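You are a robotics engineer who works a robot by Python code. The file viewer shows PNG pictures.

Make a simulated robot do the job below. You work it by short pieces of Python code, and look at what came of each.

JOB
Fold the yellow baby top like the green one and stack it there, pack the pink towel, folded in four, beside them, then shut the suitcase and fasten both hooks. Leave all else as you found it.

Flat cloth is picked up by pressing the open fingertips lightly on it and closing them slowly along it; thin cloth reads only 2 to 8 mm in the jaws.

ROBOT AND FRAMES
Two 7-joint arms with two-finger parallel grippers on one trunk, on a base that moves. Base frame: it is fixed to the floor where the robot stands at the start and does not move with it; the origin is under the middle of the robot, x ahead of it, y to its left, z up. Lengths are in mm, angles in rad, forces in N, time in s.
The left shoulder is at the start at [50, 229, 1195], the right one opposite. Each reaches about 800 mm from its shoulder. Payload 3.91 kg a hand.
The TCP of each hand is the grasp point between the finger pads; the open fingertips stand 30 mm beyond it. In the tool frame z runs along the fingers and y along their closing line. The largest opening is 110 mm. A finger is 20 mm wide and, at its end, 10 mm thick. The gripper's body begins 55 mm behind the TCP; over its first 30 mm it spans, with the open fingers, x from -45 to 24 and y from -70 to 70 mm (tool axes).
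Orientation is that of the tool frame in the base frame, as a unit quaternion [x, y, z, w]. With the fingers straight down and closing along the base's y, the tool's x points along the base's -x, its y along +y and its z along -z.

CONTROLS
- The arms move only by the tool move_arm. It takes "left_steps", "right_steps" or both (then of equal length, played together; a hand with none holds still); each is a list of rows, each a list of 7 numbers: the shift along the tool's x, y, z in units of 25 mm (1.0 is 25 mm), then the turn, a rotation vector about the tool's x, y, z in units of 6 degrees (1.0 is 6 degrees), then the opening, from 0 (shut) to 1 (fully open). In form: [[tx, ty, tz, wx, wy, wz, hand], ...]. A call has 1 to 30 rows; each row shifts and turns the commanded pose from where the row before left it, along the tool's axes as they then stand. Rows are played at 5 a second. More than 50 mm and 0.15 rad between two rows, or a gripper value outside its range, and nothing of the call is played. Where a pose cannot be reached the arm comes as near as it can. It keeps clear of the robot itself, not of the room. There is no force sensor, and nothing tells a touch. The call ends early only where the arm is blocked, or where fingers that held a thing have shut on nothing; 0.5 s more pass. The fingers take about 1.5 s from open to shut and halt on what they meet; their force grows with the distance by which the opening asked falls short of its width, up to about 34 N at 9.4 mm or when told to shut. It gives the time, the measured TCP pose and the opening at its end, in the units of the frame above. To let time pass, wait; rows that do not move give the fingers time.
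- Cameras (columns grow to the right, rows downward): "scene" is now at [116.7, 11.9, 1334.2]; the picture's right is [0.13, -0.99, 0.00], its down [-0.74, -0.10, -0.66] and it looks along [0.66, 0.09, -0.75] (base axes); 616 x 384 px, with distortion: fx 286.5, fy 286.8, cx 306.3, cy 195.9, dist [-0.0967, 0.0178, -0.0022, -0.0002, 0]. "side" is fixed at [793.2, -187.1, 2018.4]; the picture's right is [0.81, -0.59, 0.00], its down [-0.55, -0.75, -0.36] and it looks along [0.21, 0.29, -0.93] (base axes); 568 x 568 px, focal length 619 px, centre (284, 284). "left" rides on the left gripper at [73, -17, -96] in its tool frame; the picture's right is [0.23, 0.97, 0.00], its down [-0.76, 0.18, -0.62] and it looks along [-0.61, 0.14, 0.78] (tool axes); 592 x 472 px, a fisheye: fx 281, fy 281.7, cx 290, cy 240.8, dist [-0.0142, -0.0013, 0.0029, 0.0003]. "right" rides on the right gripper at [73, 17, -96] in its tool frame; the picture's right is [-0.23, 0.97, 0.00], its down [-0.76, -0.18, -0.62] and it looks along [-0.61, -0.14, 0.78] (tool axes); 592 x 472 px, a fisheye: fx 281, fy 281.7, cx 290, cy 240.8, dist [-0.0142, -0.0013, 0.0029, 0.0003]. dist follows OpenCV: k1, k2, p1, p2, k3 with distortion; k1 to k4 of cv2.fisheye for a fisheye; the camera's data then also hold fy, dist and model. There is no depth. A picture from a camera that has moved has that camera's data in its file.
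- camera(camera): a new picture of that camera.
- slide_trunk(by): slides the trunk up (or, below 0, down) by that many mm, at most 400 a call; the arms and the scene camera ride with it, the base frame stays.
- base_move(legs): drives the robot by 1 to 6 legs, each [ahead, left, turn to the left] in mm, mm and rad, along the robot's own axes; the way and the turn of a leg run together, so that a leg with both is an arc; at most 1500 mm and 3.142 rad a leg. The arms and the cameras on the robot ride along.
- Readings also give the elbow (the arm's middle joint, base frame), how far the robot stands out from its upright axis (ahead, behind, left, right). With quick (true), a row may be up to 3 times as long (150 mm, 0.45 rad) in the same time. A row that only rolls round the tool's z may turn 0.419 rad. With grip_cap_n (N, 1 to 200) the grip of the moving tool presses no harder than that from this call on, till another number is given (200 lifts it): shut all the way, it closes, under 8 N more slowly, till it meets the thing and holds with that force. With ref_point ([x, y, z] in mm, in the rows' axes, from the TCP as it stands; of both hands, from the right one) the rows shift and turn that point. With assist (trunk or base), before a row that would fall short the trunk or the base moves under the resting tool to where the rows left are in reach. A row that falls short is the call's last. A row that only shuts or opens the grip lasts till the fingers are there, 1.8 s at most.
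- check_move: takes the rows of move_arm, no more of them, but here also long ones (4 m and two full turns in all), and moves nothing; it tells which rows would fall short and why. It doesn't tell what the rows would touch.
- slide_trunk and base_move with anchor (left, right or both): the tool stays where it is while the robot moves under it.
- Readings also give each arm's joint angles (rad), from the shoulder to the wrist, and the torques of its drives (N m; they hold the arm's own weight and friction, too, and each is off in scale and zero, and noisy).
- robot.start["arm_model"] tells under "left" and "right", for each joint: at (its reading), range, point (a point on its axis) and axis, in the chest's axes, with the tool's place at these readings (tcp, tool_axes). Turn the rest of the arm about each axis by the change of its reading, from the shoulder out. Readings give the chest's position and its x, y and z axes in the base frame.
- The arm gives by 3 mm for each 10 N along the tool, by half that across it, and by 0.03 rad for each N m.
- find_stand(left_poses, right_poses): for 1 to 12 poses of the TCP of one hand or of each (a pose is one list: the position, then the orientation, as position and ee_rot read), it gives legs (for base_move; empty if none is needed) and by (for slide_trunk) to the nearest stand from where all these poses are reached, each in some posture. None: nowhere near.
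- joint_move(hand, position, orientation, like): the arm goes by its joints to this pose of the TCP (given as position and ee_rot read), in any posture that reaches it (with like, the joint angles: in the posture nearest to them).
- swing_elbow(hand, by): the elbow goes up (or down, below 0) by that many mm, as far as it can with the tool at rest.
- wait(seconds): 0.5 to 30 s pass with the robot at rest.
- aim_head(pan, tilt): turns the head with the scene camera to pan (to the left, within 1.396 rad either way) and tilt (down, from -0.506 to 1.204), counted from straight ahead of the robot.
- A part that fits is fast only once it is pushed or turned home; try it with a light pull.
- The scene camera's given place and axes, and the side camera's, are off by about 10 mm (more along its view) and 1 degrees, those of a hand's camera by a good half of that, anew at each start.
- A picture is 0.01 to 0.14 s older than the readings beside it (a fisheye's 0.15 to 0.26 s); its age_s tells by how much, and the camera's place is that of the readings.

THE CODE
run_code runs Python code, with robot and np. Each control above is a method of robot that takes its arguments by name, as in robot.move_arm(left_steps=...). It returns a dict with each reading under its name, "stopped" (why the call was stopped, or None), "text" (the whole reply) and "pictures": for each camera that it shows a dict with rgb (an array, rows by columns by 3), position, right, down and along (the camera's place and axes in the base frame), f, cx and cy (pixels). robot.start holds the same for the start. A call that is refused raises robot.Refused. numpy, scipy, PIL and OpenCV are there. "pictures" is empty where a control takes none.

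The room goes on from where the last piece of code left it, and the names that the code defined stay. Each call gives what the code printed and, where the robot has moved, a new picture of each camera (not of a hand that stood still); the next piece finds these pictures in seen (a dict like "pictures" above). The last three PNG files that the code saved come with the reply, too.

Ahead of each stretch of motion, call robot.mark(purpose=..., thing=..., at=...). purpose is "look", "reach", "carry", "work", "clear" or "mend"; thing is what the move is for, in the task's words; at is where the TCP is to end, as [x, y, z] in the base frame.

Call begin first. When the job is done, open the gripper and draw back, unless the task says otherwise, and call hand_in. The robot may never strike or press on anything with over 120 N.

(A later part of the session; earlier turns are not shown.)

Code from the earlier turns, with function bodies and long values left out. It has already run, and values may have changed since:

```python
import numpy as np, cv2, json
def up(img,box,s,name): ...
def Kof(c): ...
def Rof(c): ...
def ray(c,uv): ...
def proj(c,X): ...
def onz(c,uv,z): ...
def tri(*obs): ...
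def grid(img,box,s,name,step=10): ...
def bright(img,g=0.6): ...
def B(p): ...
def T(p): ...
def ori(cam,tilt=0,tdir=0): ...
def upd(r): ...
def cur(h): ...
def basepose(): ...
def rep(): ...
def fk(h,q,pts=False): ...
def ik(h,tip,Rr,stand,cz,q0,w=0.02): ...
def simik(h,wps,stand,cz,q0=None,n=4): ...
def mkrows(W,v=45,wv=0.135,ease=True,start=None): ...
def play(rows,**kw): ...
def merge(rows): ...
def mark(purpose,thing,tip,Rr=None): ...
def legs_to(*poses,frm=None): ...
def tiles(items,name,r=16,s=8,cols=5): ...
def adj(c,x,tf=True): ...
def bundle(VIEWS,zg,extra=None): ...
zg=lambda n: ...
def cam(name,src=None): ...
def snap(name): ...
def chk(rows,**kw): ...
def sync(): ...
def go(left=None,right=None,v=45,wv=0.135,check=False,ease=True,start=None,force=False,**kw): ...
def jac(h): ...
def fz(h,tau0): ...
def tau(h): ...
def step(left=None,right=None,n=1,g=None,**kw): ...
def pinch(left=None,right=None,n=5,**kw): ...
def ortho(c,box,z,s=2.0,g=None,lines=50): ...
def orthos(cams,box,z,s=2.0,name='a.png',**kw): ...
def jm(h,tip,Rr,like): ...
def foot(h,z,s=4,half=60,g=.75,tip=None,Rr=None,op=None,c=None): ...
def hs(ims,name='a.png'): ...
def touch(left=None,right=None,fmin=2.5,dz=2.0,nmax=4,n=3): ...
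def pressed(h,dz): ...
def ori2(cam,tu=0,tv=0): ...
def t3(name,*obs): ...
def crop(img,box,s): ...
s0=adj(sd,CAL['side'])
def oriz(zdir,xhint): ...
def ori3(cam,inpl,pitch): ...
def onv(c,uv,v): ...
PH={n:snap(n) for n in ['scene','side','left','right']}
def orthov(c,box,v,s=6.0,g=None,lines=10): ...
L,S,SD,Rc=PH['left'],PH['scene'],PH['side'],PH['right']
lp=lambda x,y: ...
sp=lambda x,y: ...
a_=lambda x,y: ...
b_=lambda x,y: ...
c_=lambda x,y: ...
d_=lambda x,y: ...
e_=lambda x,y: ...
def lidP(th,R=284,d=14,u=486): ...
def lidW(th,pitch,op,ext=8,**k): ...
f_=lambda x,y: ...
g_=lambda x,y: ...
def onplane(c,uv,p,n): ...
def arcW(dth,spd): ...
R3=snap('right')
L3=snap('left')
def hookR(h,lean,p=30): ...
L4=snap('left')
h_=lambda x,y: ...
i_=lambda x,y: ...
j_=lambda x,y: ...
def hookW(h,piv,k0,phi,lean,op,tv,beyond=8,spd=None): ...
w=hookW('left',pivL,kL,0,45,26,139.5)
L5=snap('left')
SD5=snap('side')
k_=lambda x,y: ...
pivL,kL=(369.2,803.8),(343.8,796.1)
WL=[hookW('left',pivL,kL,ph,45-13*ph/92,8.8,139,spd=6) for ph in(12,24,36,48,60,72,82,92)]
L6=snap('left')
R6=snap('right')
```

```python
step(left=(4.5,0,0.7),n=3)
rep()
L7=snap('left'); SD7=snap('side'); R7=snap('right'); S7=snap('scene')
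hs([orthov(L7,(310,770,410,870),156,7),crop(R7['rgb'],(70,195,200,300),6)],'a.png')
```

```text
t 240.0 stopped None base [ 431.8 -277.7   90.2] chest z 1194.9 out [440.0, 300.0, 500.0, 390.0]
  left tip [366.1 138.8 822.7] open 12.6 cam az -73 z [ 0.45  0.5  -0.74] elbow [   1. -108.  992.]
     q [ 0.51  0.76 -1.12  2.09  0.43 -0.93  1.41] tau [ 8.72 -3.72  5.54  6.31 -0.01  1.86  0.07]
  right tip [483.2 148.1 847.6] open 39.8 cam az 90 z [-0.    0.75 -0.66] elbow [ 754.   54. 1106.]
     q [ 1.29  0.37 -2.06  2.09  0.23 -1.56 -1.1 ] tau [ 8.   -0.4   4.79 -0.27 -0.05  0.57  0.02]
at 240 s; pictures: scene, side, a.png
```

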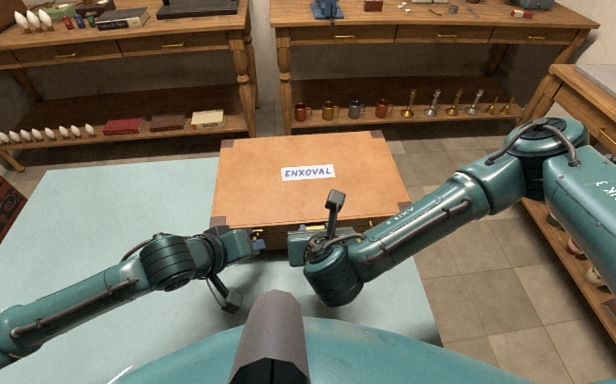

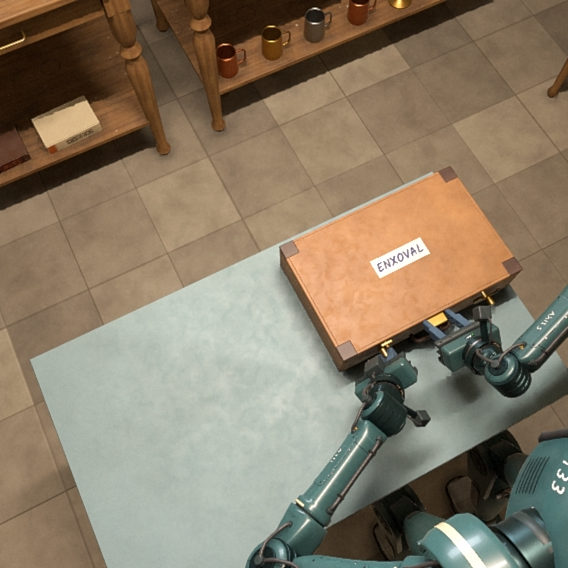

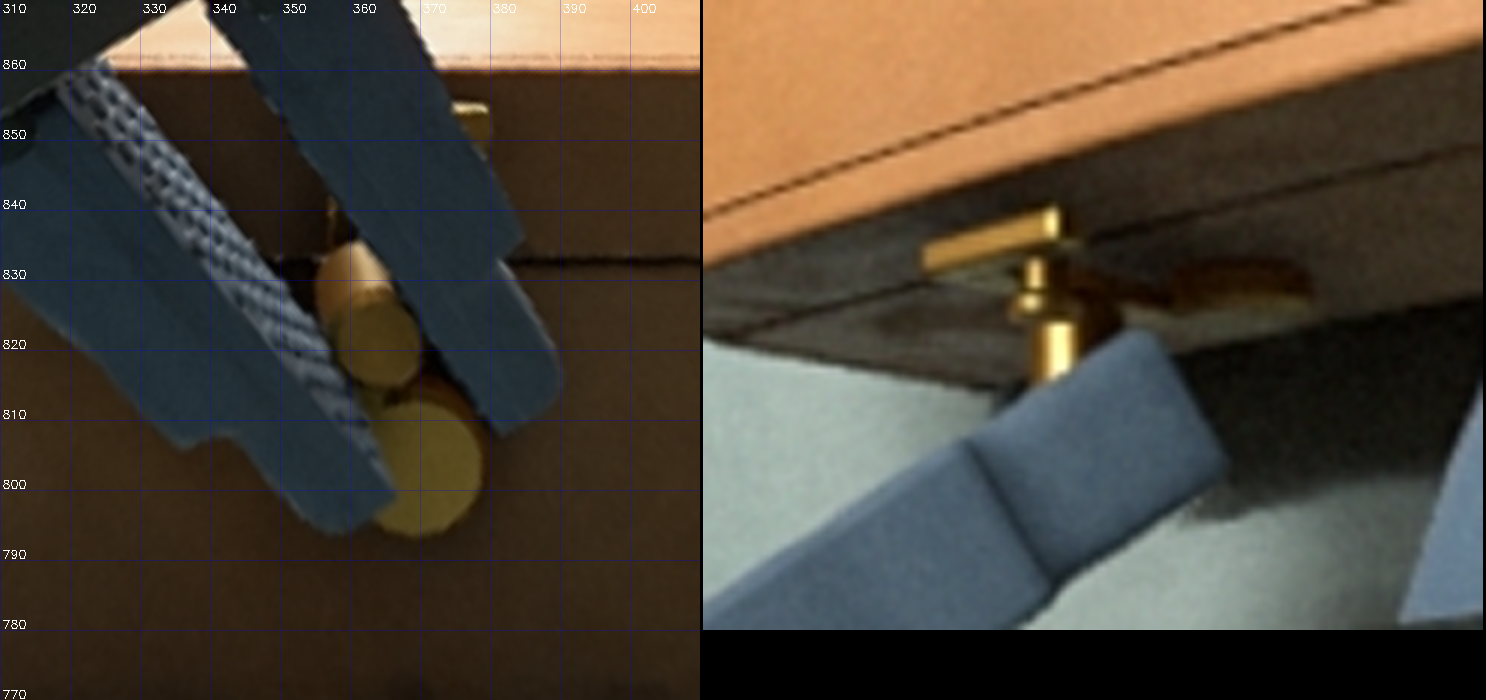

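```python
print('leg foot',onz(S7,(488,188),0).round(0))
for z in(700,800,900,1000):
    print(z,'corner',onz(PH['scene'],(545,68),z).round(0),'edge',onz(PH['scene'],(612,160),z).round(0))
pivR,kR=(599.5,805),(625,797.3)
for lean0 in (45,38):
    w0=hookW('right',pivR,kR,0,lean0,26,138); w1=hookW('right',pivR,kR,92,lean0-15,9,138)
    preR=w0[0]-w0[1].apply([0,0,42])
    simik('right',[((490,120,868),ori2(90,0,48),56),((590,105,855),hookR('right',22,38),40),(preR,w0[1],26),w0,w1],basepose(),1195)
simik('left',[((354,124,843),hookR('left',32),26),((385,140,890),hookR('left',25,26),14),((440,195,866),hookR('left',15,20),0)],basepose(),1195)
grid(S7['rgb'],(440,30,616,330),3,'a.png')
```

```text
leg foot [1696.  874.    0.]
700 corner [1764. 1056.  700.] edge [1573.  405.  700.]
800 corner [1554.  864.  800.] edge [1393.  316.  800.]
900 corner [1344.  671.  900.] edge [1213.  227.  900.]
1000 corner [1134.  479. 1000.] edge [1034.  138. 1000.]
r [490 120 868] err 0 0 q [ 1.31  0.38 -2.05  2.22  0.25 -1.67 -1.08] elb [ 758.   55. 1109.] wr [ 490.  -43. 1015.] ext 308
r [590 105 855] err 0 0 q [ 1.34  1.06 -2.13  2.37  0.06 -0.92 -1.07] elb [ 923.  -68. 1147.] wr [ 655.  -30. 1016.] ext 266
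r [645. 117. 817.] err 0 0 q [ 1.02  1.32 -1.86  2.02  0.02 -0.03 -1.03] elb [ 956. -148. 1140.] wr [780.   7. 952.] ext 358
r [619. 138. 792.] err 0 0 q [ 0.91  1.18 -1.76  1.92 -0.   -0.07 -1.01] elb [ 940. -121. 1110.] wr [754.  28. 926.] ext 382
r [602. 138. 824.] err 0 0 q [ 1.23  1.13 -1.97  2.13  0.37 -0.51 -1.33] elb [ 932.  -87. 1138.] wr [698.  28. 989.] ext 330
r [490 120 868] err 0 0 q [ 1.31  0.38 -2.05  2.22  0.25 -1.67 -1.08] elb [ 758.   55. 1109.] wr [ 490.  -43. 1015.] ext 308
r [590 105 855] err 0 0 q [ 1.34  1.06 -2.13  2.37  0.06 -0.92 -1.07] elb [ 923.  -68. 1147.] wr [ 655.  -30. 1016.] ext 266
r [642. 117. 820.] err 0 0 q [ 1.33  1.28 -2.16  2.1   0.07 -0.2  -1.06] elb [ 952. -126. 1158.] wr [760.   7. 970.] ext 340
r [620. 138. 791.] err 0 0 q [ 1.16  1.15 -2.02  1.98 -0.01 -0.23 -0.98] elb [ 935.  -97. 1130.] wr [737.  28. 941.] ext 368
r [603. 138. 823.] err 0 0 q [ 1.44  1.03 -2.18  2.16  0.33 -0.64 -1.23] elb [ 917.  -55. 1161.] wr [678.  28. 999.] ext 322
l [354 124 843] err 0 0 q [ 0.49  0.84 -1.1   2.2   0.45 -0.94  1.43] elb [ -17. -118. 1006.] wr [ 253.   14. 1005.] ext 312
l [385 140 890] err 0 0 q [ 0.72  0.67 -1.11  2.19  0.63 -1.29  1.39] elb [  24.  -55. 1009.] wr [ 301.   44. 1069.] ext 316
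l [440 195 866] err 0 0 q [ 0.89  0.35 -1.19  1.78  0.71 -1.43  1.27] elb [ 113.    7. 1013.] wr [ 387.  120. 1066.] ext 415
at 240 s; pictures: a.png
```

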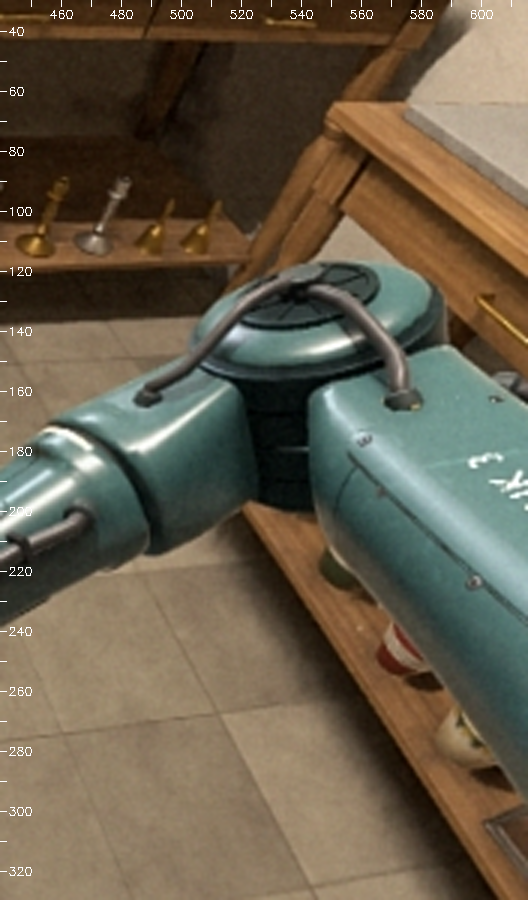

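```python
mark('clear','left hook',(354,124,843),hookR('left',32))
step(left=(-5.2,0,-0.4),right=(0,-0.5,2),n=3,g={'left':24,'right':56})
rep()
w0=hookW('right',pivR,kR,0,40,26,138); preR=w0[0]-w0[1].apply([0,0,42])
RP=hookR('left',15,20)
Wl=[((354,124,843),hookR('left',32),24),((385,140,892),hookR('left',25,26),14),((440,195,871),RP,4)]
Wr=[((492,120,868),ori2(90,0,48),56),((590,105,855),hookR('right',22,38),40),(preR,w0[1],26)]
mark('reach','right hook, with the left hand steadying the lid',w0[0],w0[1])
go(left=Wl,right=Wr,v=34)
rep()
L8=snap('left'); SD8=snap('side'); R8=snap('right'); S8=snap('scene')
hs([crop(R8['rgb'],(170,100,420,300),4),crop(S8['rgb'],(225,205,295,270),8)],'a.png')
```

```text
t 241.2 stopped None base [ 431.8 -277.8   90.2] chest z 1195.0 out [440.0, 300.0, 500.0, 390.0]
  left tip [366.  139.9 822.6] open 23.8 cam az -73 z [ 0.46  0.5  -0.73] elbow [  -2. -110.  993.]
     q [ 0.5   0.77 -1.12  2.09  0.43 -0.9   1.41] tau [ 7.15  1.15  5.41  4.19 -0.14  0.38  0.04]
  right tip [482.5 147.9 846.4] open 56.0 cam az 90 z [ 0.    0.74 -0.67] elbow [ 753.   55. 1106.]
     q [ 1.3   0.36 -2.06  2.08  0.25 -1.56 -1.11] tau [11.1   0.39  6.45  0.2  -0.87 -0.48 -0.06]
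t 243.5 stopped None base [ 431.8 -277.8   90.2] chest z 1195.0 out [480.0, 300.0, 380.0, 590.0]
  left tip [440.4 195.4 870.3] open 4.8 cam az -85 z [ 0.24  0.34 -0.91] elbow [ 114.    9. 1016.]
     q [ 0.9   0.34 -1.19  1.77  0.72 -1.44  1.27] tau [11.07 -2.08  6.38  3.38 -0.2   0.25  0.09]
  right tip [643.4 117.5 819. ] open 28.0 cam az 69 z [-0.55  0.5  -0.66] elbow [ 952. -131. 1156.]
     q [ 1.28  1.29 -2.13  2.07 -0.01 -0.15 -0.98] tau [ 6.    1.64  5.31  0.85  0.05  0.25 -0.09]
at 243 s; pictures: scene, right, left, side, a.png
```

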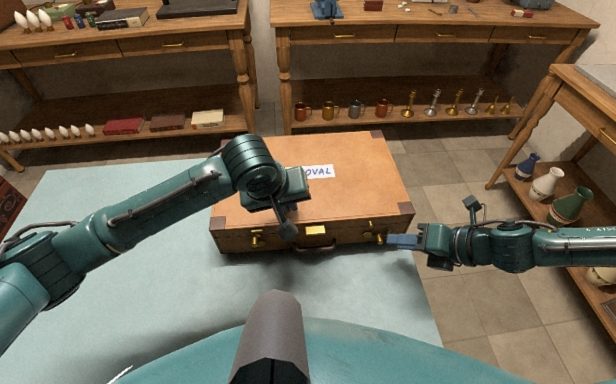

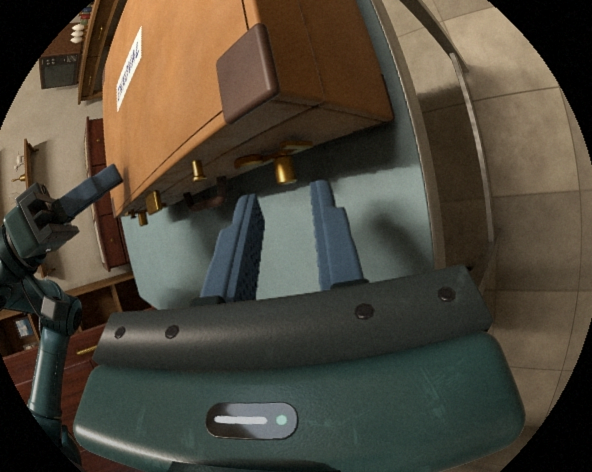

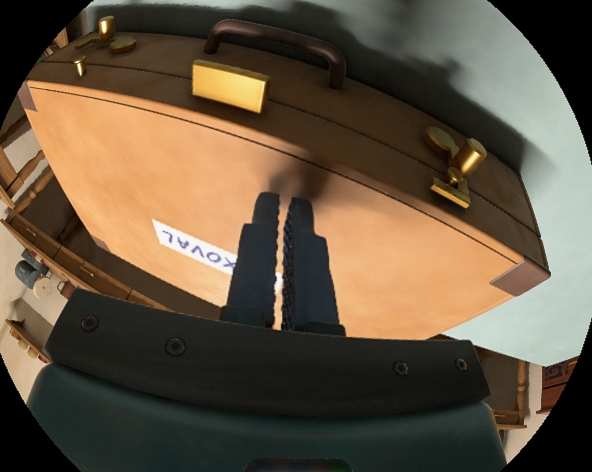

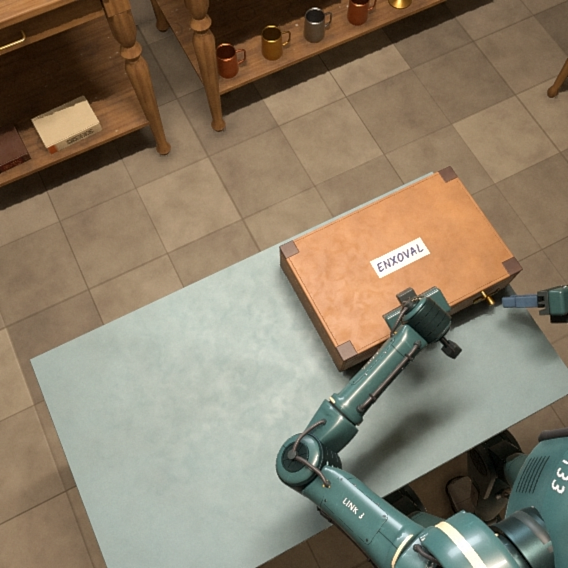

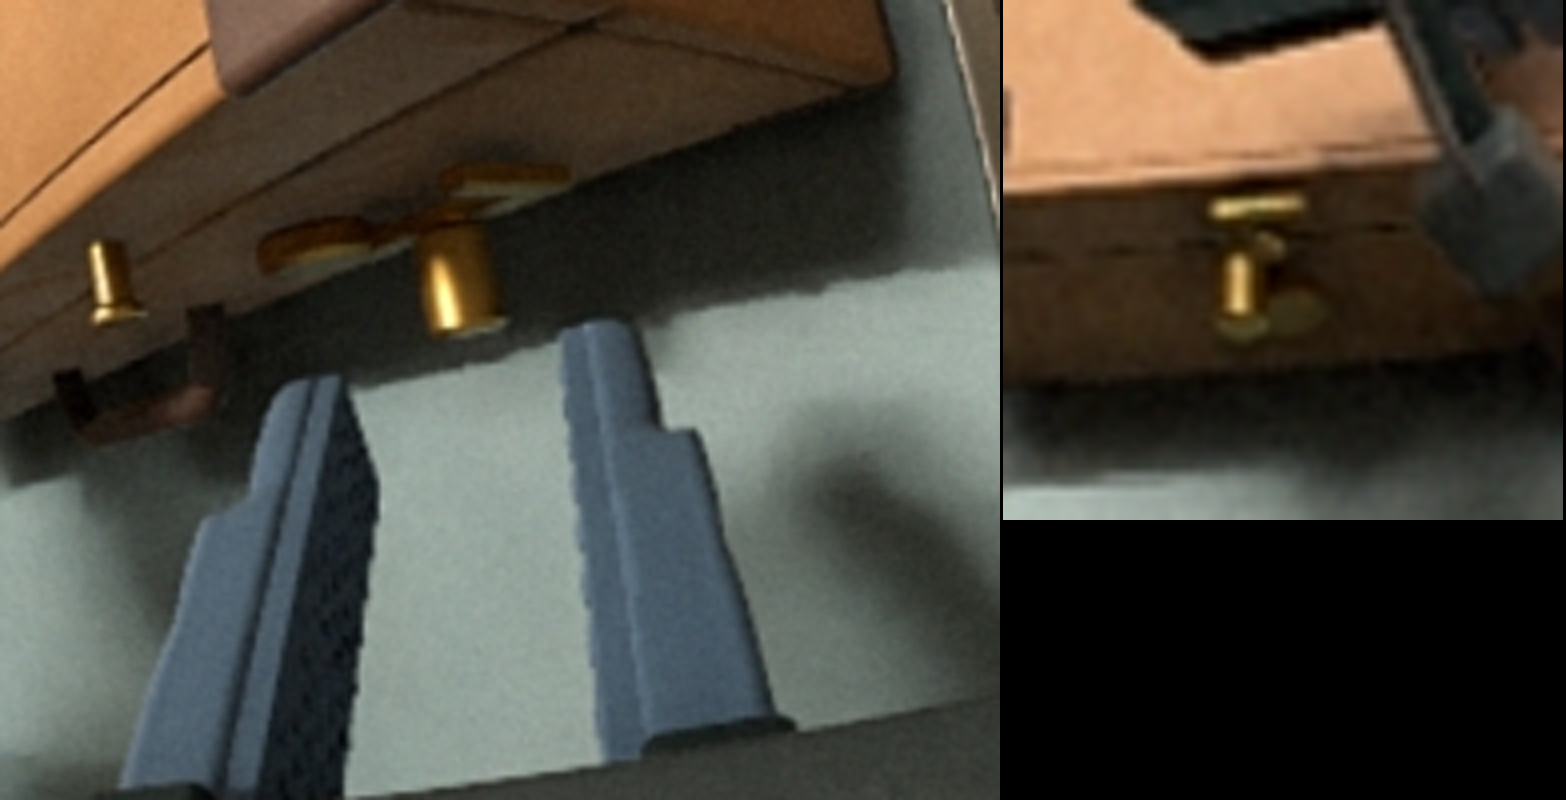

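```python
m_=lambda x,y:(170+x/4-.5,100+y/4-.5)
n_=lambda x,y:(430+(x-703)/7-.5,150+y/7-.5)
print(R8['position'],R3['position'])
t3('knob end',(R8,m_(471,327)),(R3,n_(1060,472)))
t3('knob base',(R8,m_(450,232)),(R3,n_(1022,325)))
t3('pivot',(R8,m_(320,259)),(R3,n_(850,317)))
t3('pin head',(R8,m_(118,320)),(R3,n_(1033,235)))
t3('L tip',(R8,m_(445,193)),(R3,n_(1240,238)))
t3('knob end sd',(R8,m_(471,327)),(R3,n_(1060,472)),(SD,e_(815,165)))
tip,Rr,op=cur('right')
for s in(-1,1):
    for x in(10,-10):
        P=tip+Rr.apply([x,s*op/2,0]); print(s,x,P.round(0),((proj(R8,P)+.5-[170,100])*4).round(0),proj(SD8,P).round(1))
grid(SD8['rgb'],(465,270,545,330),12,'a.png')
```

```text
[753.89 115.56 921.27] [502.44  98.52 989.05]
knob end [623. 130. 795.] 0.4
knob base [623. 147. 796.] 0.2
pivot [597. 149. 803.] 0.2
pin head [597. 142. 844.] 0.0
L tip [643. 147. 815.] 0.4
knob end sd [623. 133. 796.] 3.9
-1 10 [636. 126. 832.] [344. 364.] [505.7 299.1]
-1 -10 [629. 109. 824.] [384. 487.] [506.6 308.8]
1 10 [657. 126. 814.] [554. 322.] [511.5 297.6]
1 -10 [651. 109. 806.] [581. 450.] [512.4 307.2]
at 243 s; pictures: a.png
```

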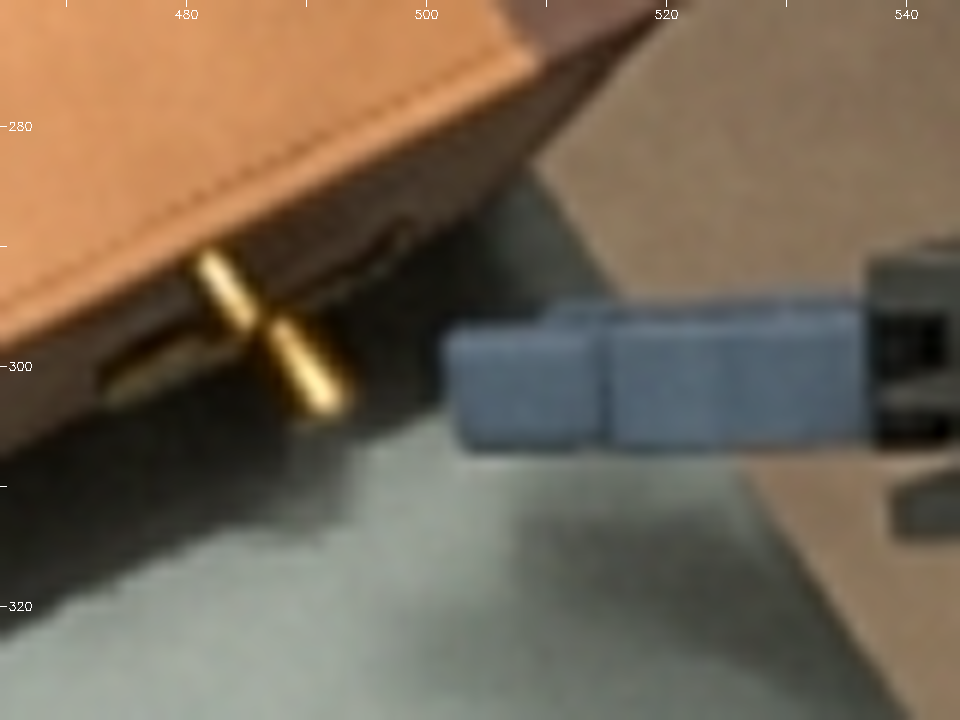

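```python
pivR,kR=(597.5,803.2),(623,795.5)
w0=hookW('right',pivR,kR,0,40,26,132.5); print(w0[0])
tl0=tau('left')
mark('reach','right hook, with the left hand steadying the lid',w0[0],w0[1])
go(left=[((440,195,860.5),RP,4)],right=[w0],v=16,grip_cap_n=200)
step(right=(0,0,0),g=8.8)
rep(); print('left press',fz('left',tl0))
L9=snap('left'); SD9=snap('side'); R9=snap('right'); S9=snap('scene')
hs([crop(R9['rgb'],(170,110,390,290),4),crop(SD9['rgb'],(465,270,545,330),8)],'a.png')
```

```text
[617.86 132.5  789.37]
NOTE left ends 7.2 mm off 
t 245.2 stopped None base [ 431.8 -277.7   90.2] chest z 1195.1 out [480.0, 300.0, 380.0, 570.0]
  left tip [440.3 195.3 867.7] open 4.4 cam az -85 z [ 0.25  0.35 -0.9 ] elbow [ 113.    6. 1014.]
     q [ 0.89  0.35 -1.19  1.78  0.71 -1.42  1.27] tau [ 6.4  -1.34  2.42  0.83  0.69 -0.34  0.07]
  right tip [617.4 132.4 789.6] open 12.4 cam az 70 z [-0.56  0.5  -0.66] elbow [ 936. -105. 1124.]
     q [ 1.1   1.16 -1.97  1.97 -0.1  -0.18 -0.9 ] tau [ 6.94  3.24  5.82  0.89 -0.04  0.22 -0.03]
left press 11.026488144009633
at 245 s; pictures: scene, right, left, side, a.png
```

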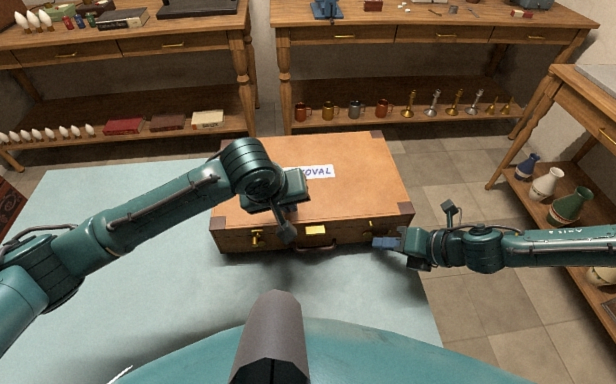

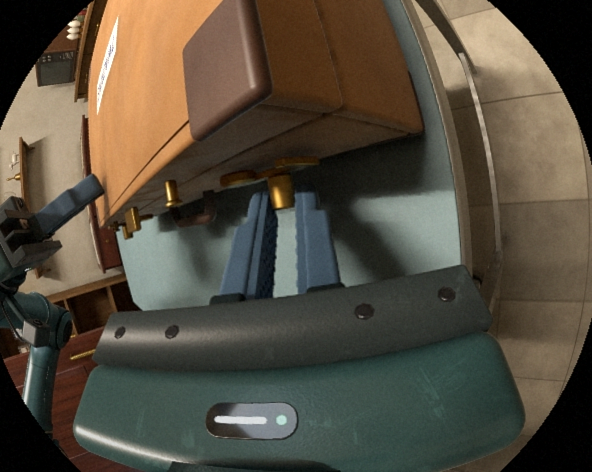

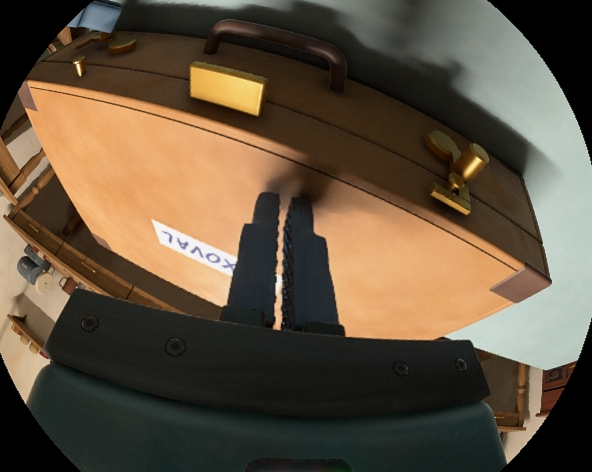

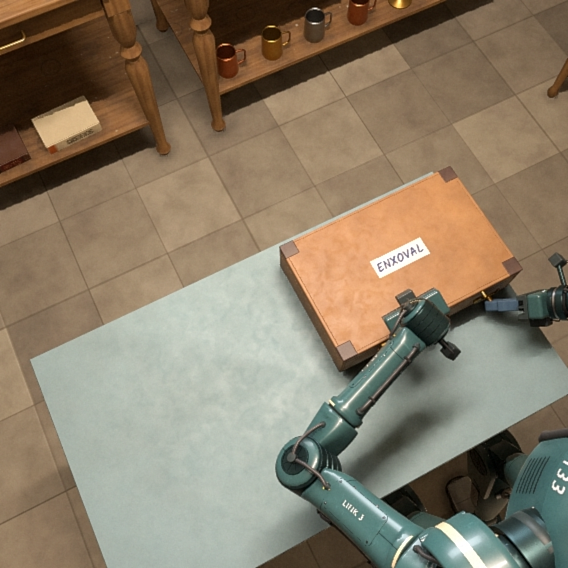

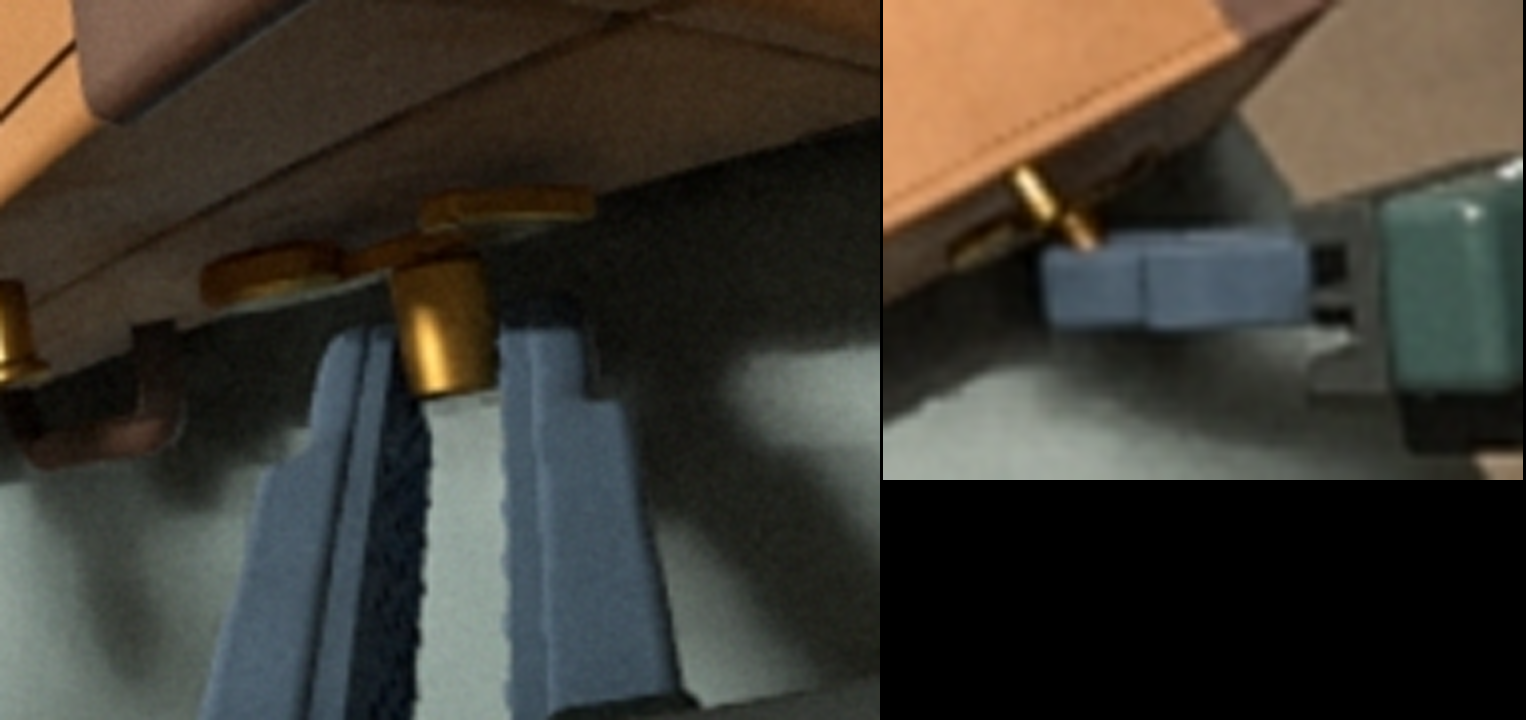

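```python
WR=[hookW('right',pivR,kR,ph,40-14*ph/92,8.8,132.5,spd=6) for ph in(12,24,36,48,60,72,82,92)]
WR.append((WR[-1][0]+np.array([-4.2,0,0.7]),WR[-1][1],8.8,3))
mark('work','right hook',WR[-1][0],WR[-1][1])
go(right=WR)
rep(); print(WR[-1][0])
L10=snap('left'); SD10=snap('side'); R10=snap('right'); S10=snap('scene')
hs([crop(R10['rgb'],(170,110,390,290),4),crop(L10['rgb'],(30,0,160,100),5)],'a.png')
hs([crop(S10['rgb'],(345,205,415,265),9),crop(SD10['rgb'],(455,270,535,330),9)],'b.png')
```

```text
NOTE right ends 5.7 mm off 
t 247.7 stopped None base [ 431.9 -277.7   90.2] chest z 1194.9 out [480.0, 300.0, 380.0, 560.0]
  left tip [440.3 195.3 867.6] open 4.6 cam az -85 z [ 0.24  0.35 -0.91] elbow [ 113.    6. 1014.]
     q [ 0.89  0.35 -1.19  1.78  0.71 -1.42  1.27] tau [ 6.3  -1.84  2.25  0.96  0.76 -0.08  0.07]
  right tip [602.3 132.4 822.7] open 12.4 cam az 76 z [-0.36  0.51 -0.78] elbow [ 920.  -63. 1158.]
     q [ 1.42  1.05 -2.18  2.17  0.27 -0.61 -1.18] tau [ 6.92 -4.79  7.78  3.19 -0.43  2.23  0.05]
[596.6  132.5  822.46]
at 248 s; pictures: scene, right, side, a.png, b.png
```

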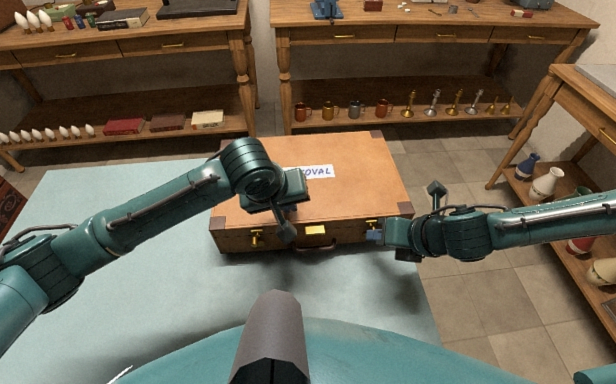

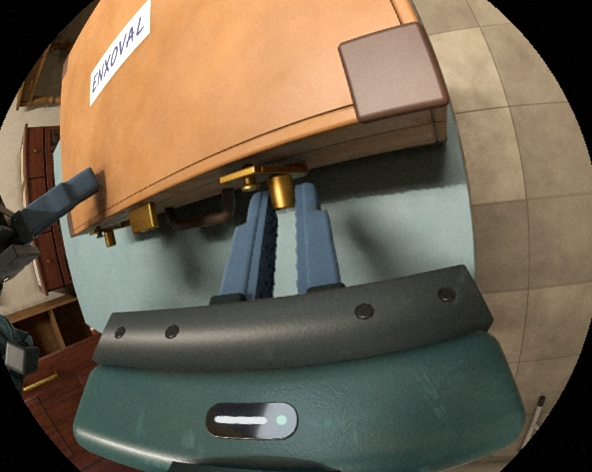

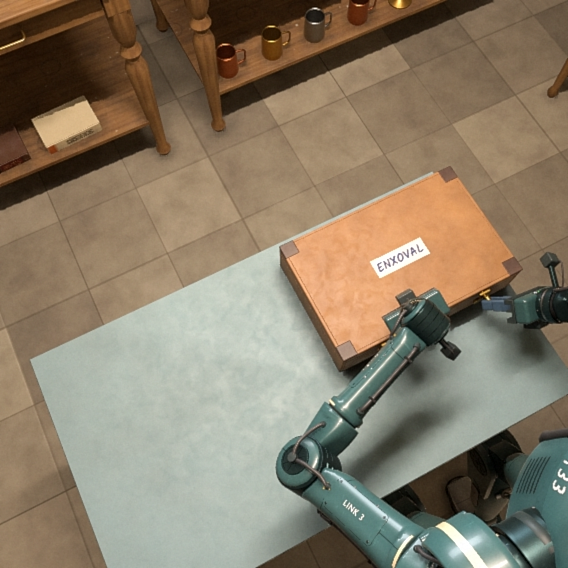

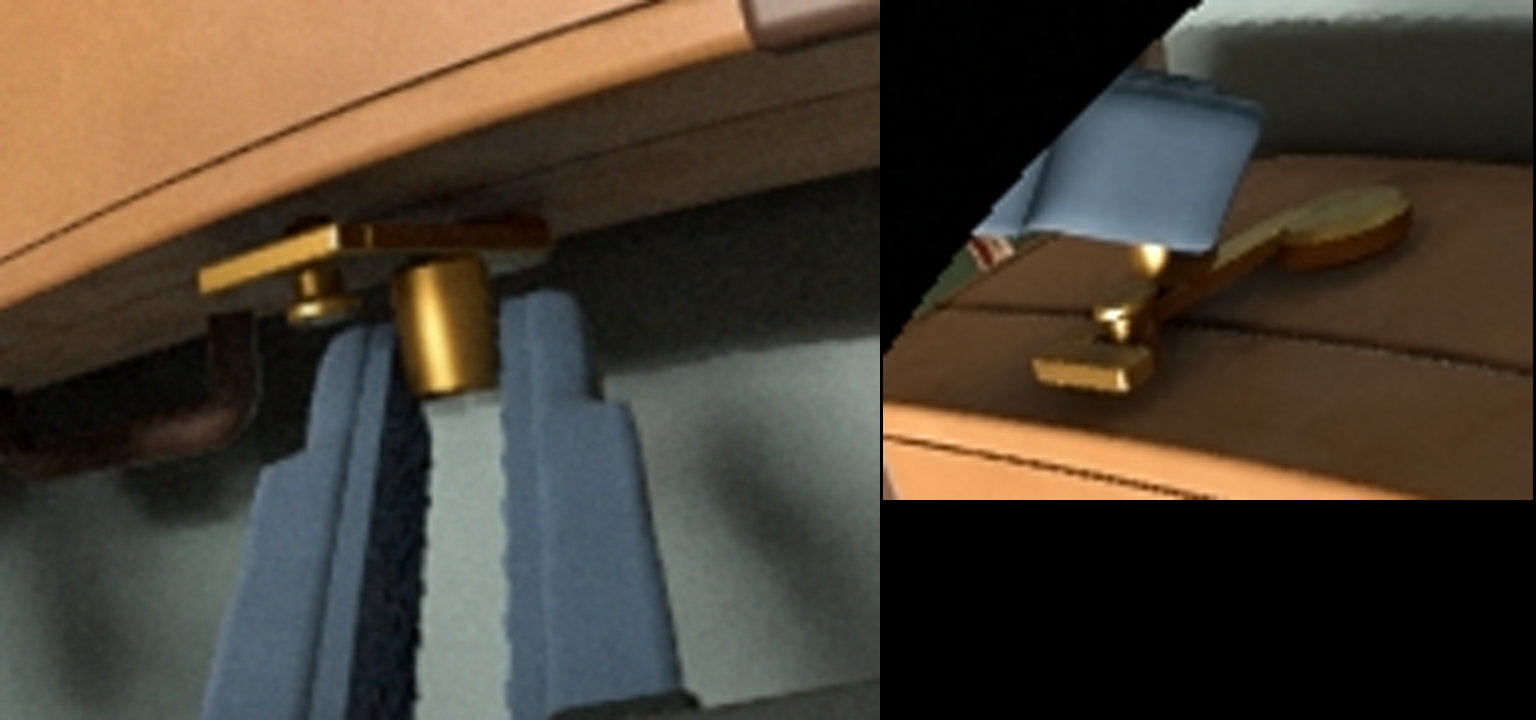

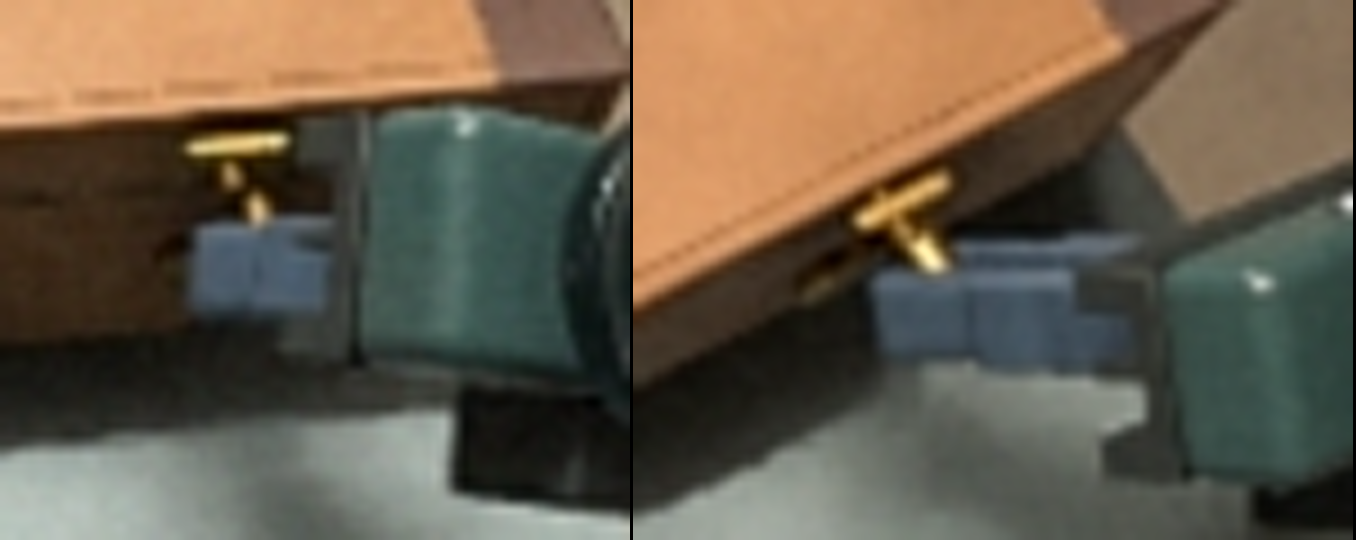

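```python
o_=lambda x,y:(170+x/4-.5,110+y/4-.5)
p_=lambda x,y:(30+(x-883)/5-.5,y/5-.5)
# right hook, in the right camera: tip end, outer corner (top front edge), pin head
for nm,uv,z in(('tip end',o_(201,294),854),('outer corner',o_(340,250),854),('pin head',o_(320,313),844.3)):
    print(nm,onz(R10,uv,z).round(1))
hs([orthov(L10,(330,780,410,870),156,7),orthov(L10,(560,780,640,870),156,7)],'a.png')
```

```text
tip end [587.3 147.2 854. ]
outer corner [609.2 146.9 854. ]
pin head [597.  142.  844.3]
at 248 s; pictures: a.png
```

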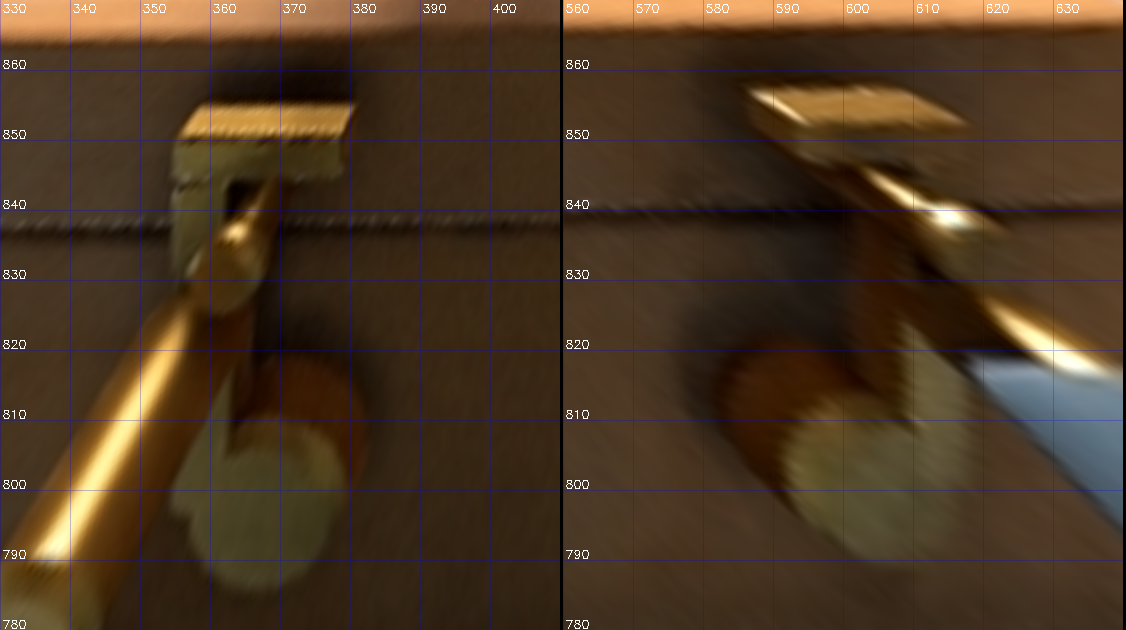

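```python
Rr_=hookR('right',26); endR=(665,55,925); endL=(350,70,985)
mark('clear','right hook and suitcase lid',endR,Rr_)
step(right=(5.5,0,0),n=3,g=26)
cmdL=(np.array([440,195,860.5]),RP,4)
Wl=[((436,189,892),RP,14),(endL,hookR('left',18,22),70)]
Wr=[((612,116,845),Rr_,28),(endR,Rr_,70)]
go(left=Wl,right=Wr,start={'left':cmdL},v=38)
rep()
L11=snap('left'); SD11=snap('side'); R11=snap('right'); S11=snap('scene')
hs([crop(S11['rgb'],(200,120,430,270),5)],'a.png')
hs([orthov(L11,(330,780,410,870),156,7),orthov(R11,(560,780,640,870),148,7)],'b.png')
```

```text
Traceback (most recent call last):
  File "code123", line 7, in <module>
    go(left=Wl,right=Wr,start={'left':cmdL},v=38)
    ~~^^^^^^^^^^^^^^^^^^^^^^^^^^^^^^^^^^^^^^^^^^^
  File "code13", line 12, in go
    if 'short' in txt and not force: raise RuntimeError('not played: '+txt)
                                     ^^^^^^^^^^^^^^^^^^^^^^^^^^^^^^^^^^^^^^
RuntimeError: not played: right hand would fall short: row 6, 7 (row 6: joint 4 at its end (1 is at the shoulder); short by 7.0 mm and 0.0 rad; the last pose is in reach with the trunk moved by 50.0 mm; with assist the robot looks for a place from which the rows are in reach)
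at 249 s; pictures: scene, right, side
```

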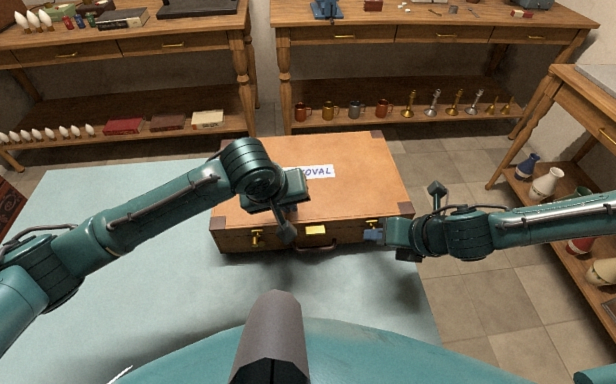

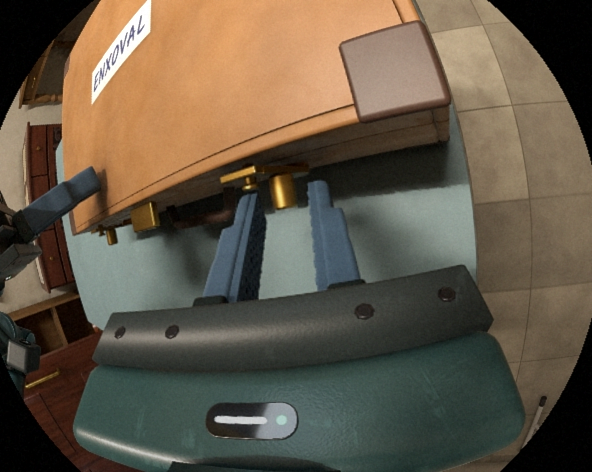

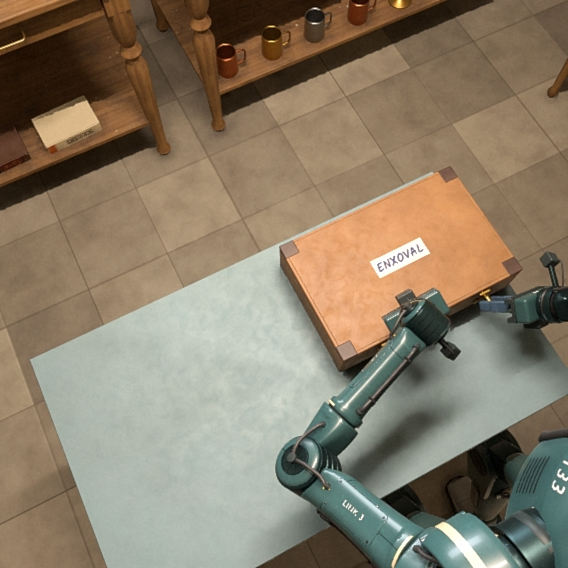

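```python
endR=(715,62,892); endL=(360,85,975)
Wl=[((436,189,892),RP,14),(endL,hookR('left',18,20),80)]
Wr=[((612,114,843),Rr_,28),(endR,hookR('right',26,26),80)]
ok=go(left=Wl,right=Wr,start={'left':cmdL},v=38,check=True)
if ok:
    mark('clear','right hook and suitcase lid',endR,Wr[-1][1])
    go(left=Wl,right=Wr,start={'left':cmdL},v=38)
    rep()
    L11=snap('left'); SD11=snap('side'); R11=snap('right'); S11=snap('scene')
    hs([crop(S11['rgb'],(200,120,430,270),5)],'a.png')
    hs([orthov(L11,(330,780,410,870),156,7),orthov(R11,(560,780,640,870),148,7)],'b.png')
```

```text
rows 6 every row is in reach
t 250.5 stopped None base [ 431.8 -277.7   90.2] chest z 1195.3 out [380.0, 300.0, 480.0, 600.0]
  left tip [359.7  84.8 975.2] open 79.8 cam az -84 z [ 0.29  0.34 -0.89] elbow [  25.  -22. 1046.]
     q [ 0.9   0.66 -0.99  2.4   0.95 -1.69  1.48] tau [ 8.44 -0.85  5.19  1.31 -0.19  0.09  0.07]
  right tip [715.6  62.5 892. ] open 80.0 cam az 78 z [-0.39  0.44 -0.81] elbow [ 969. -255. 1187.]
     q [ 1.52  1.72 -2.06  2.35  1.19 -0.56 -2.33] tau [ 1.56 -0.27  5.66  0.01 -0.01  0.51  0.03]
at 250 s; pictures: scene, right, left, side, a.png, b.png
```

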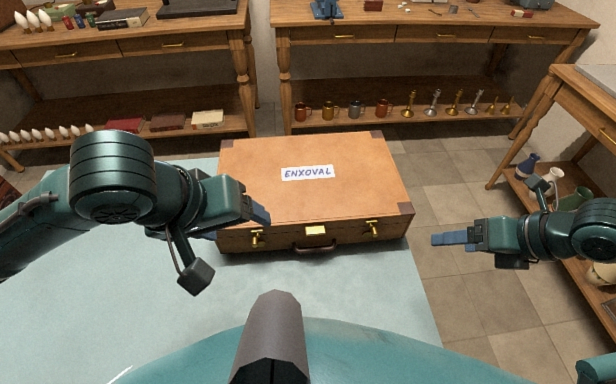

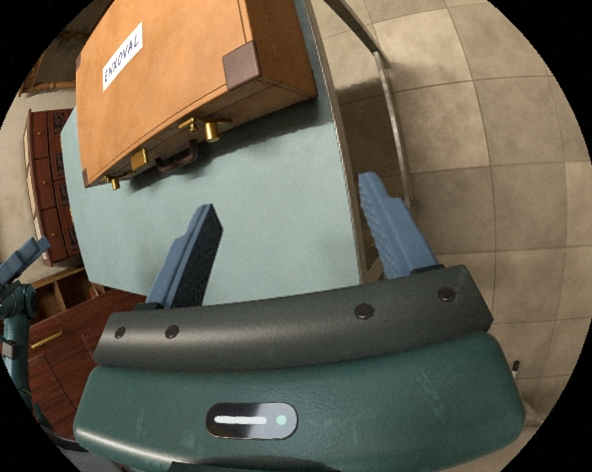

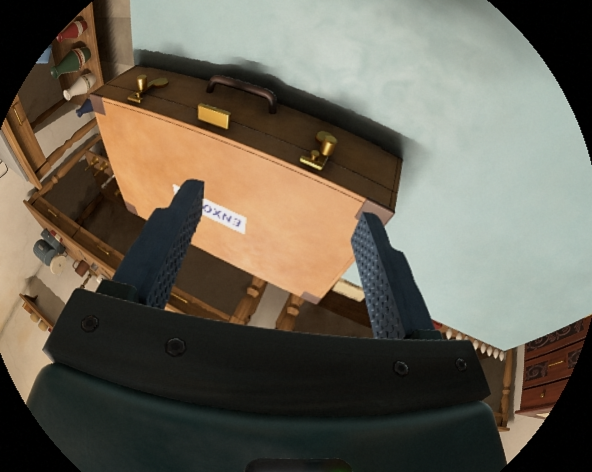

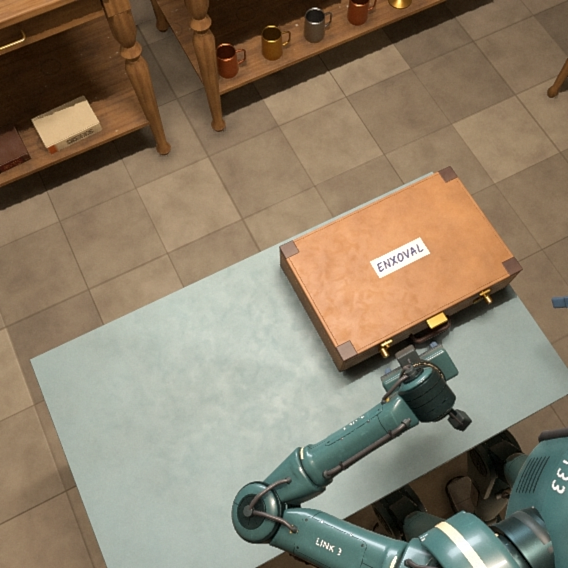

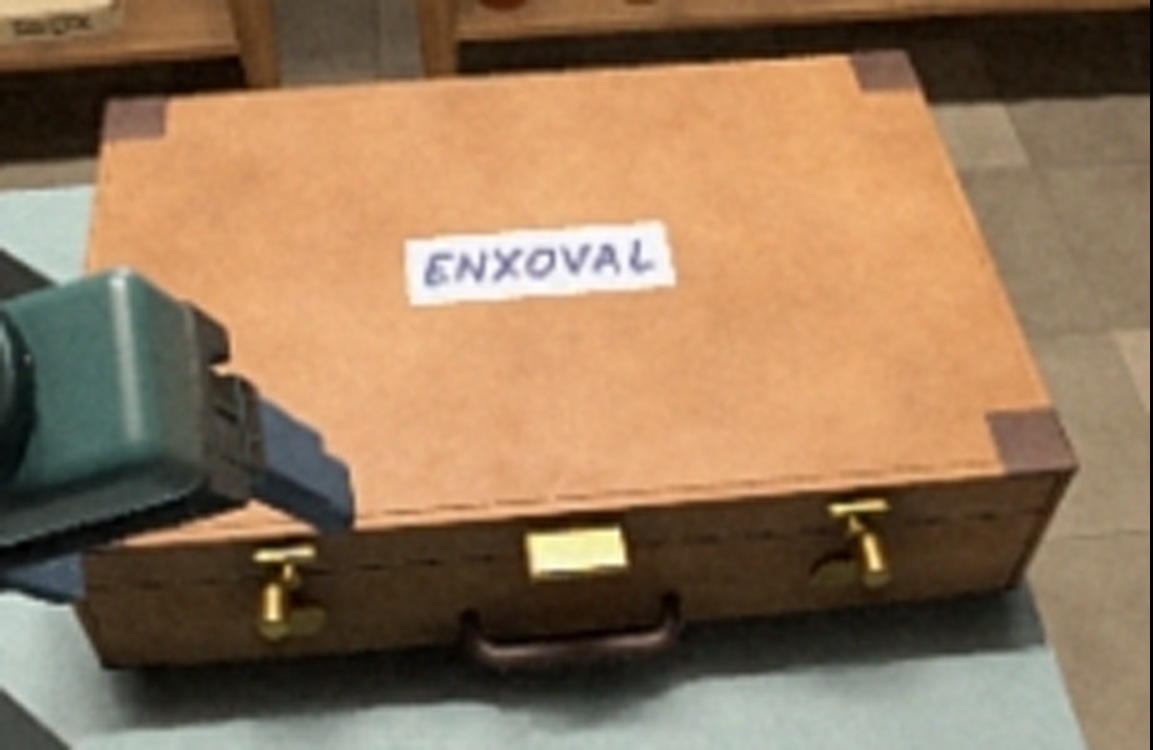

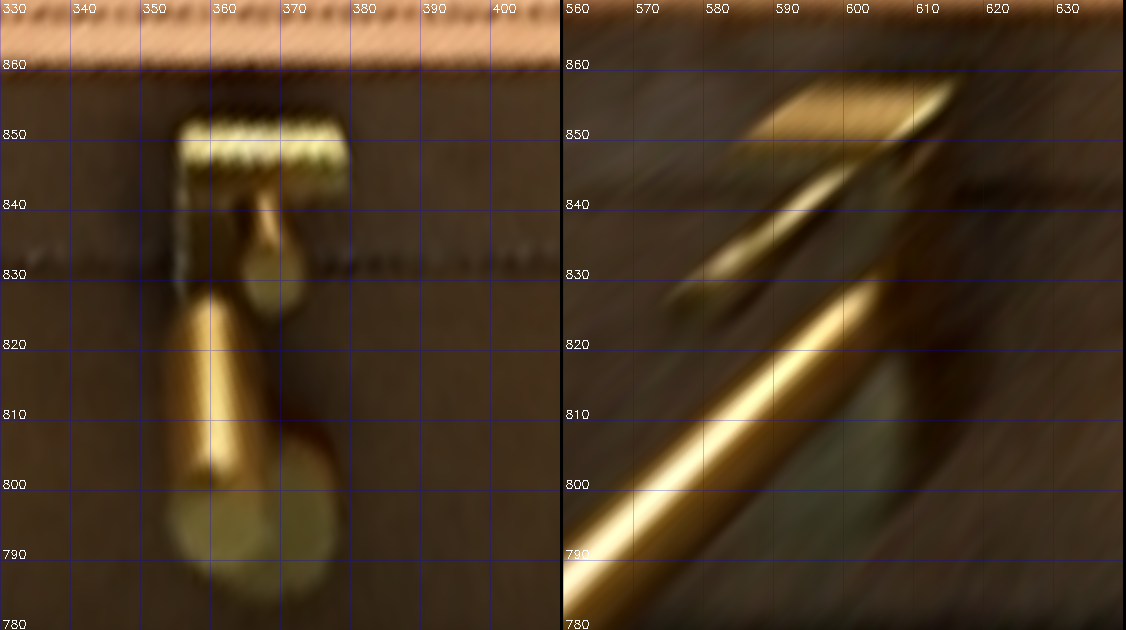

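```python
hs([s0['rgb'],SD11['rgb']],'a.png')
hs([crop(s0['rgb'],(320,270,540,390),3),crop(SD11['rgb'],(320,270,540,390),3)],'b.png')
```

```text
at 250 s; pictures: a.png, b.png
```

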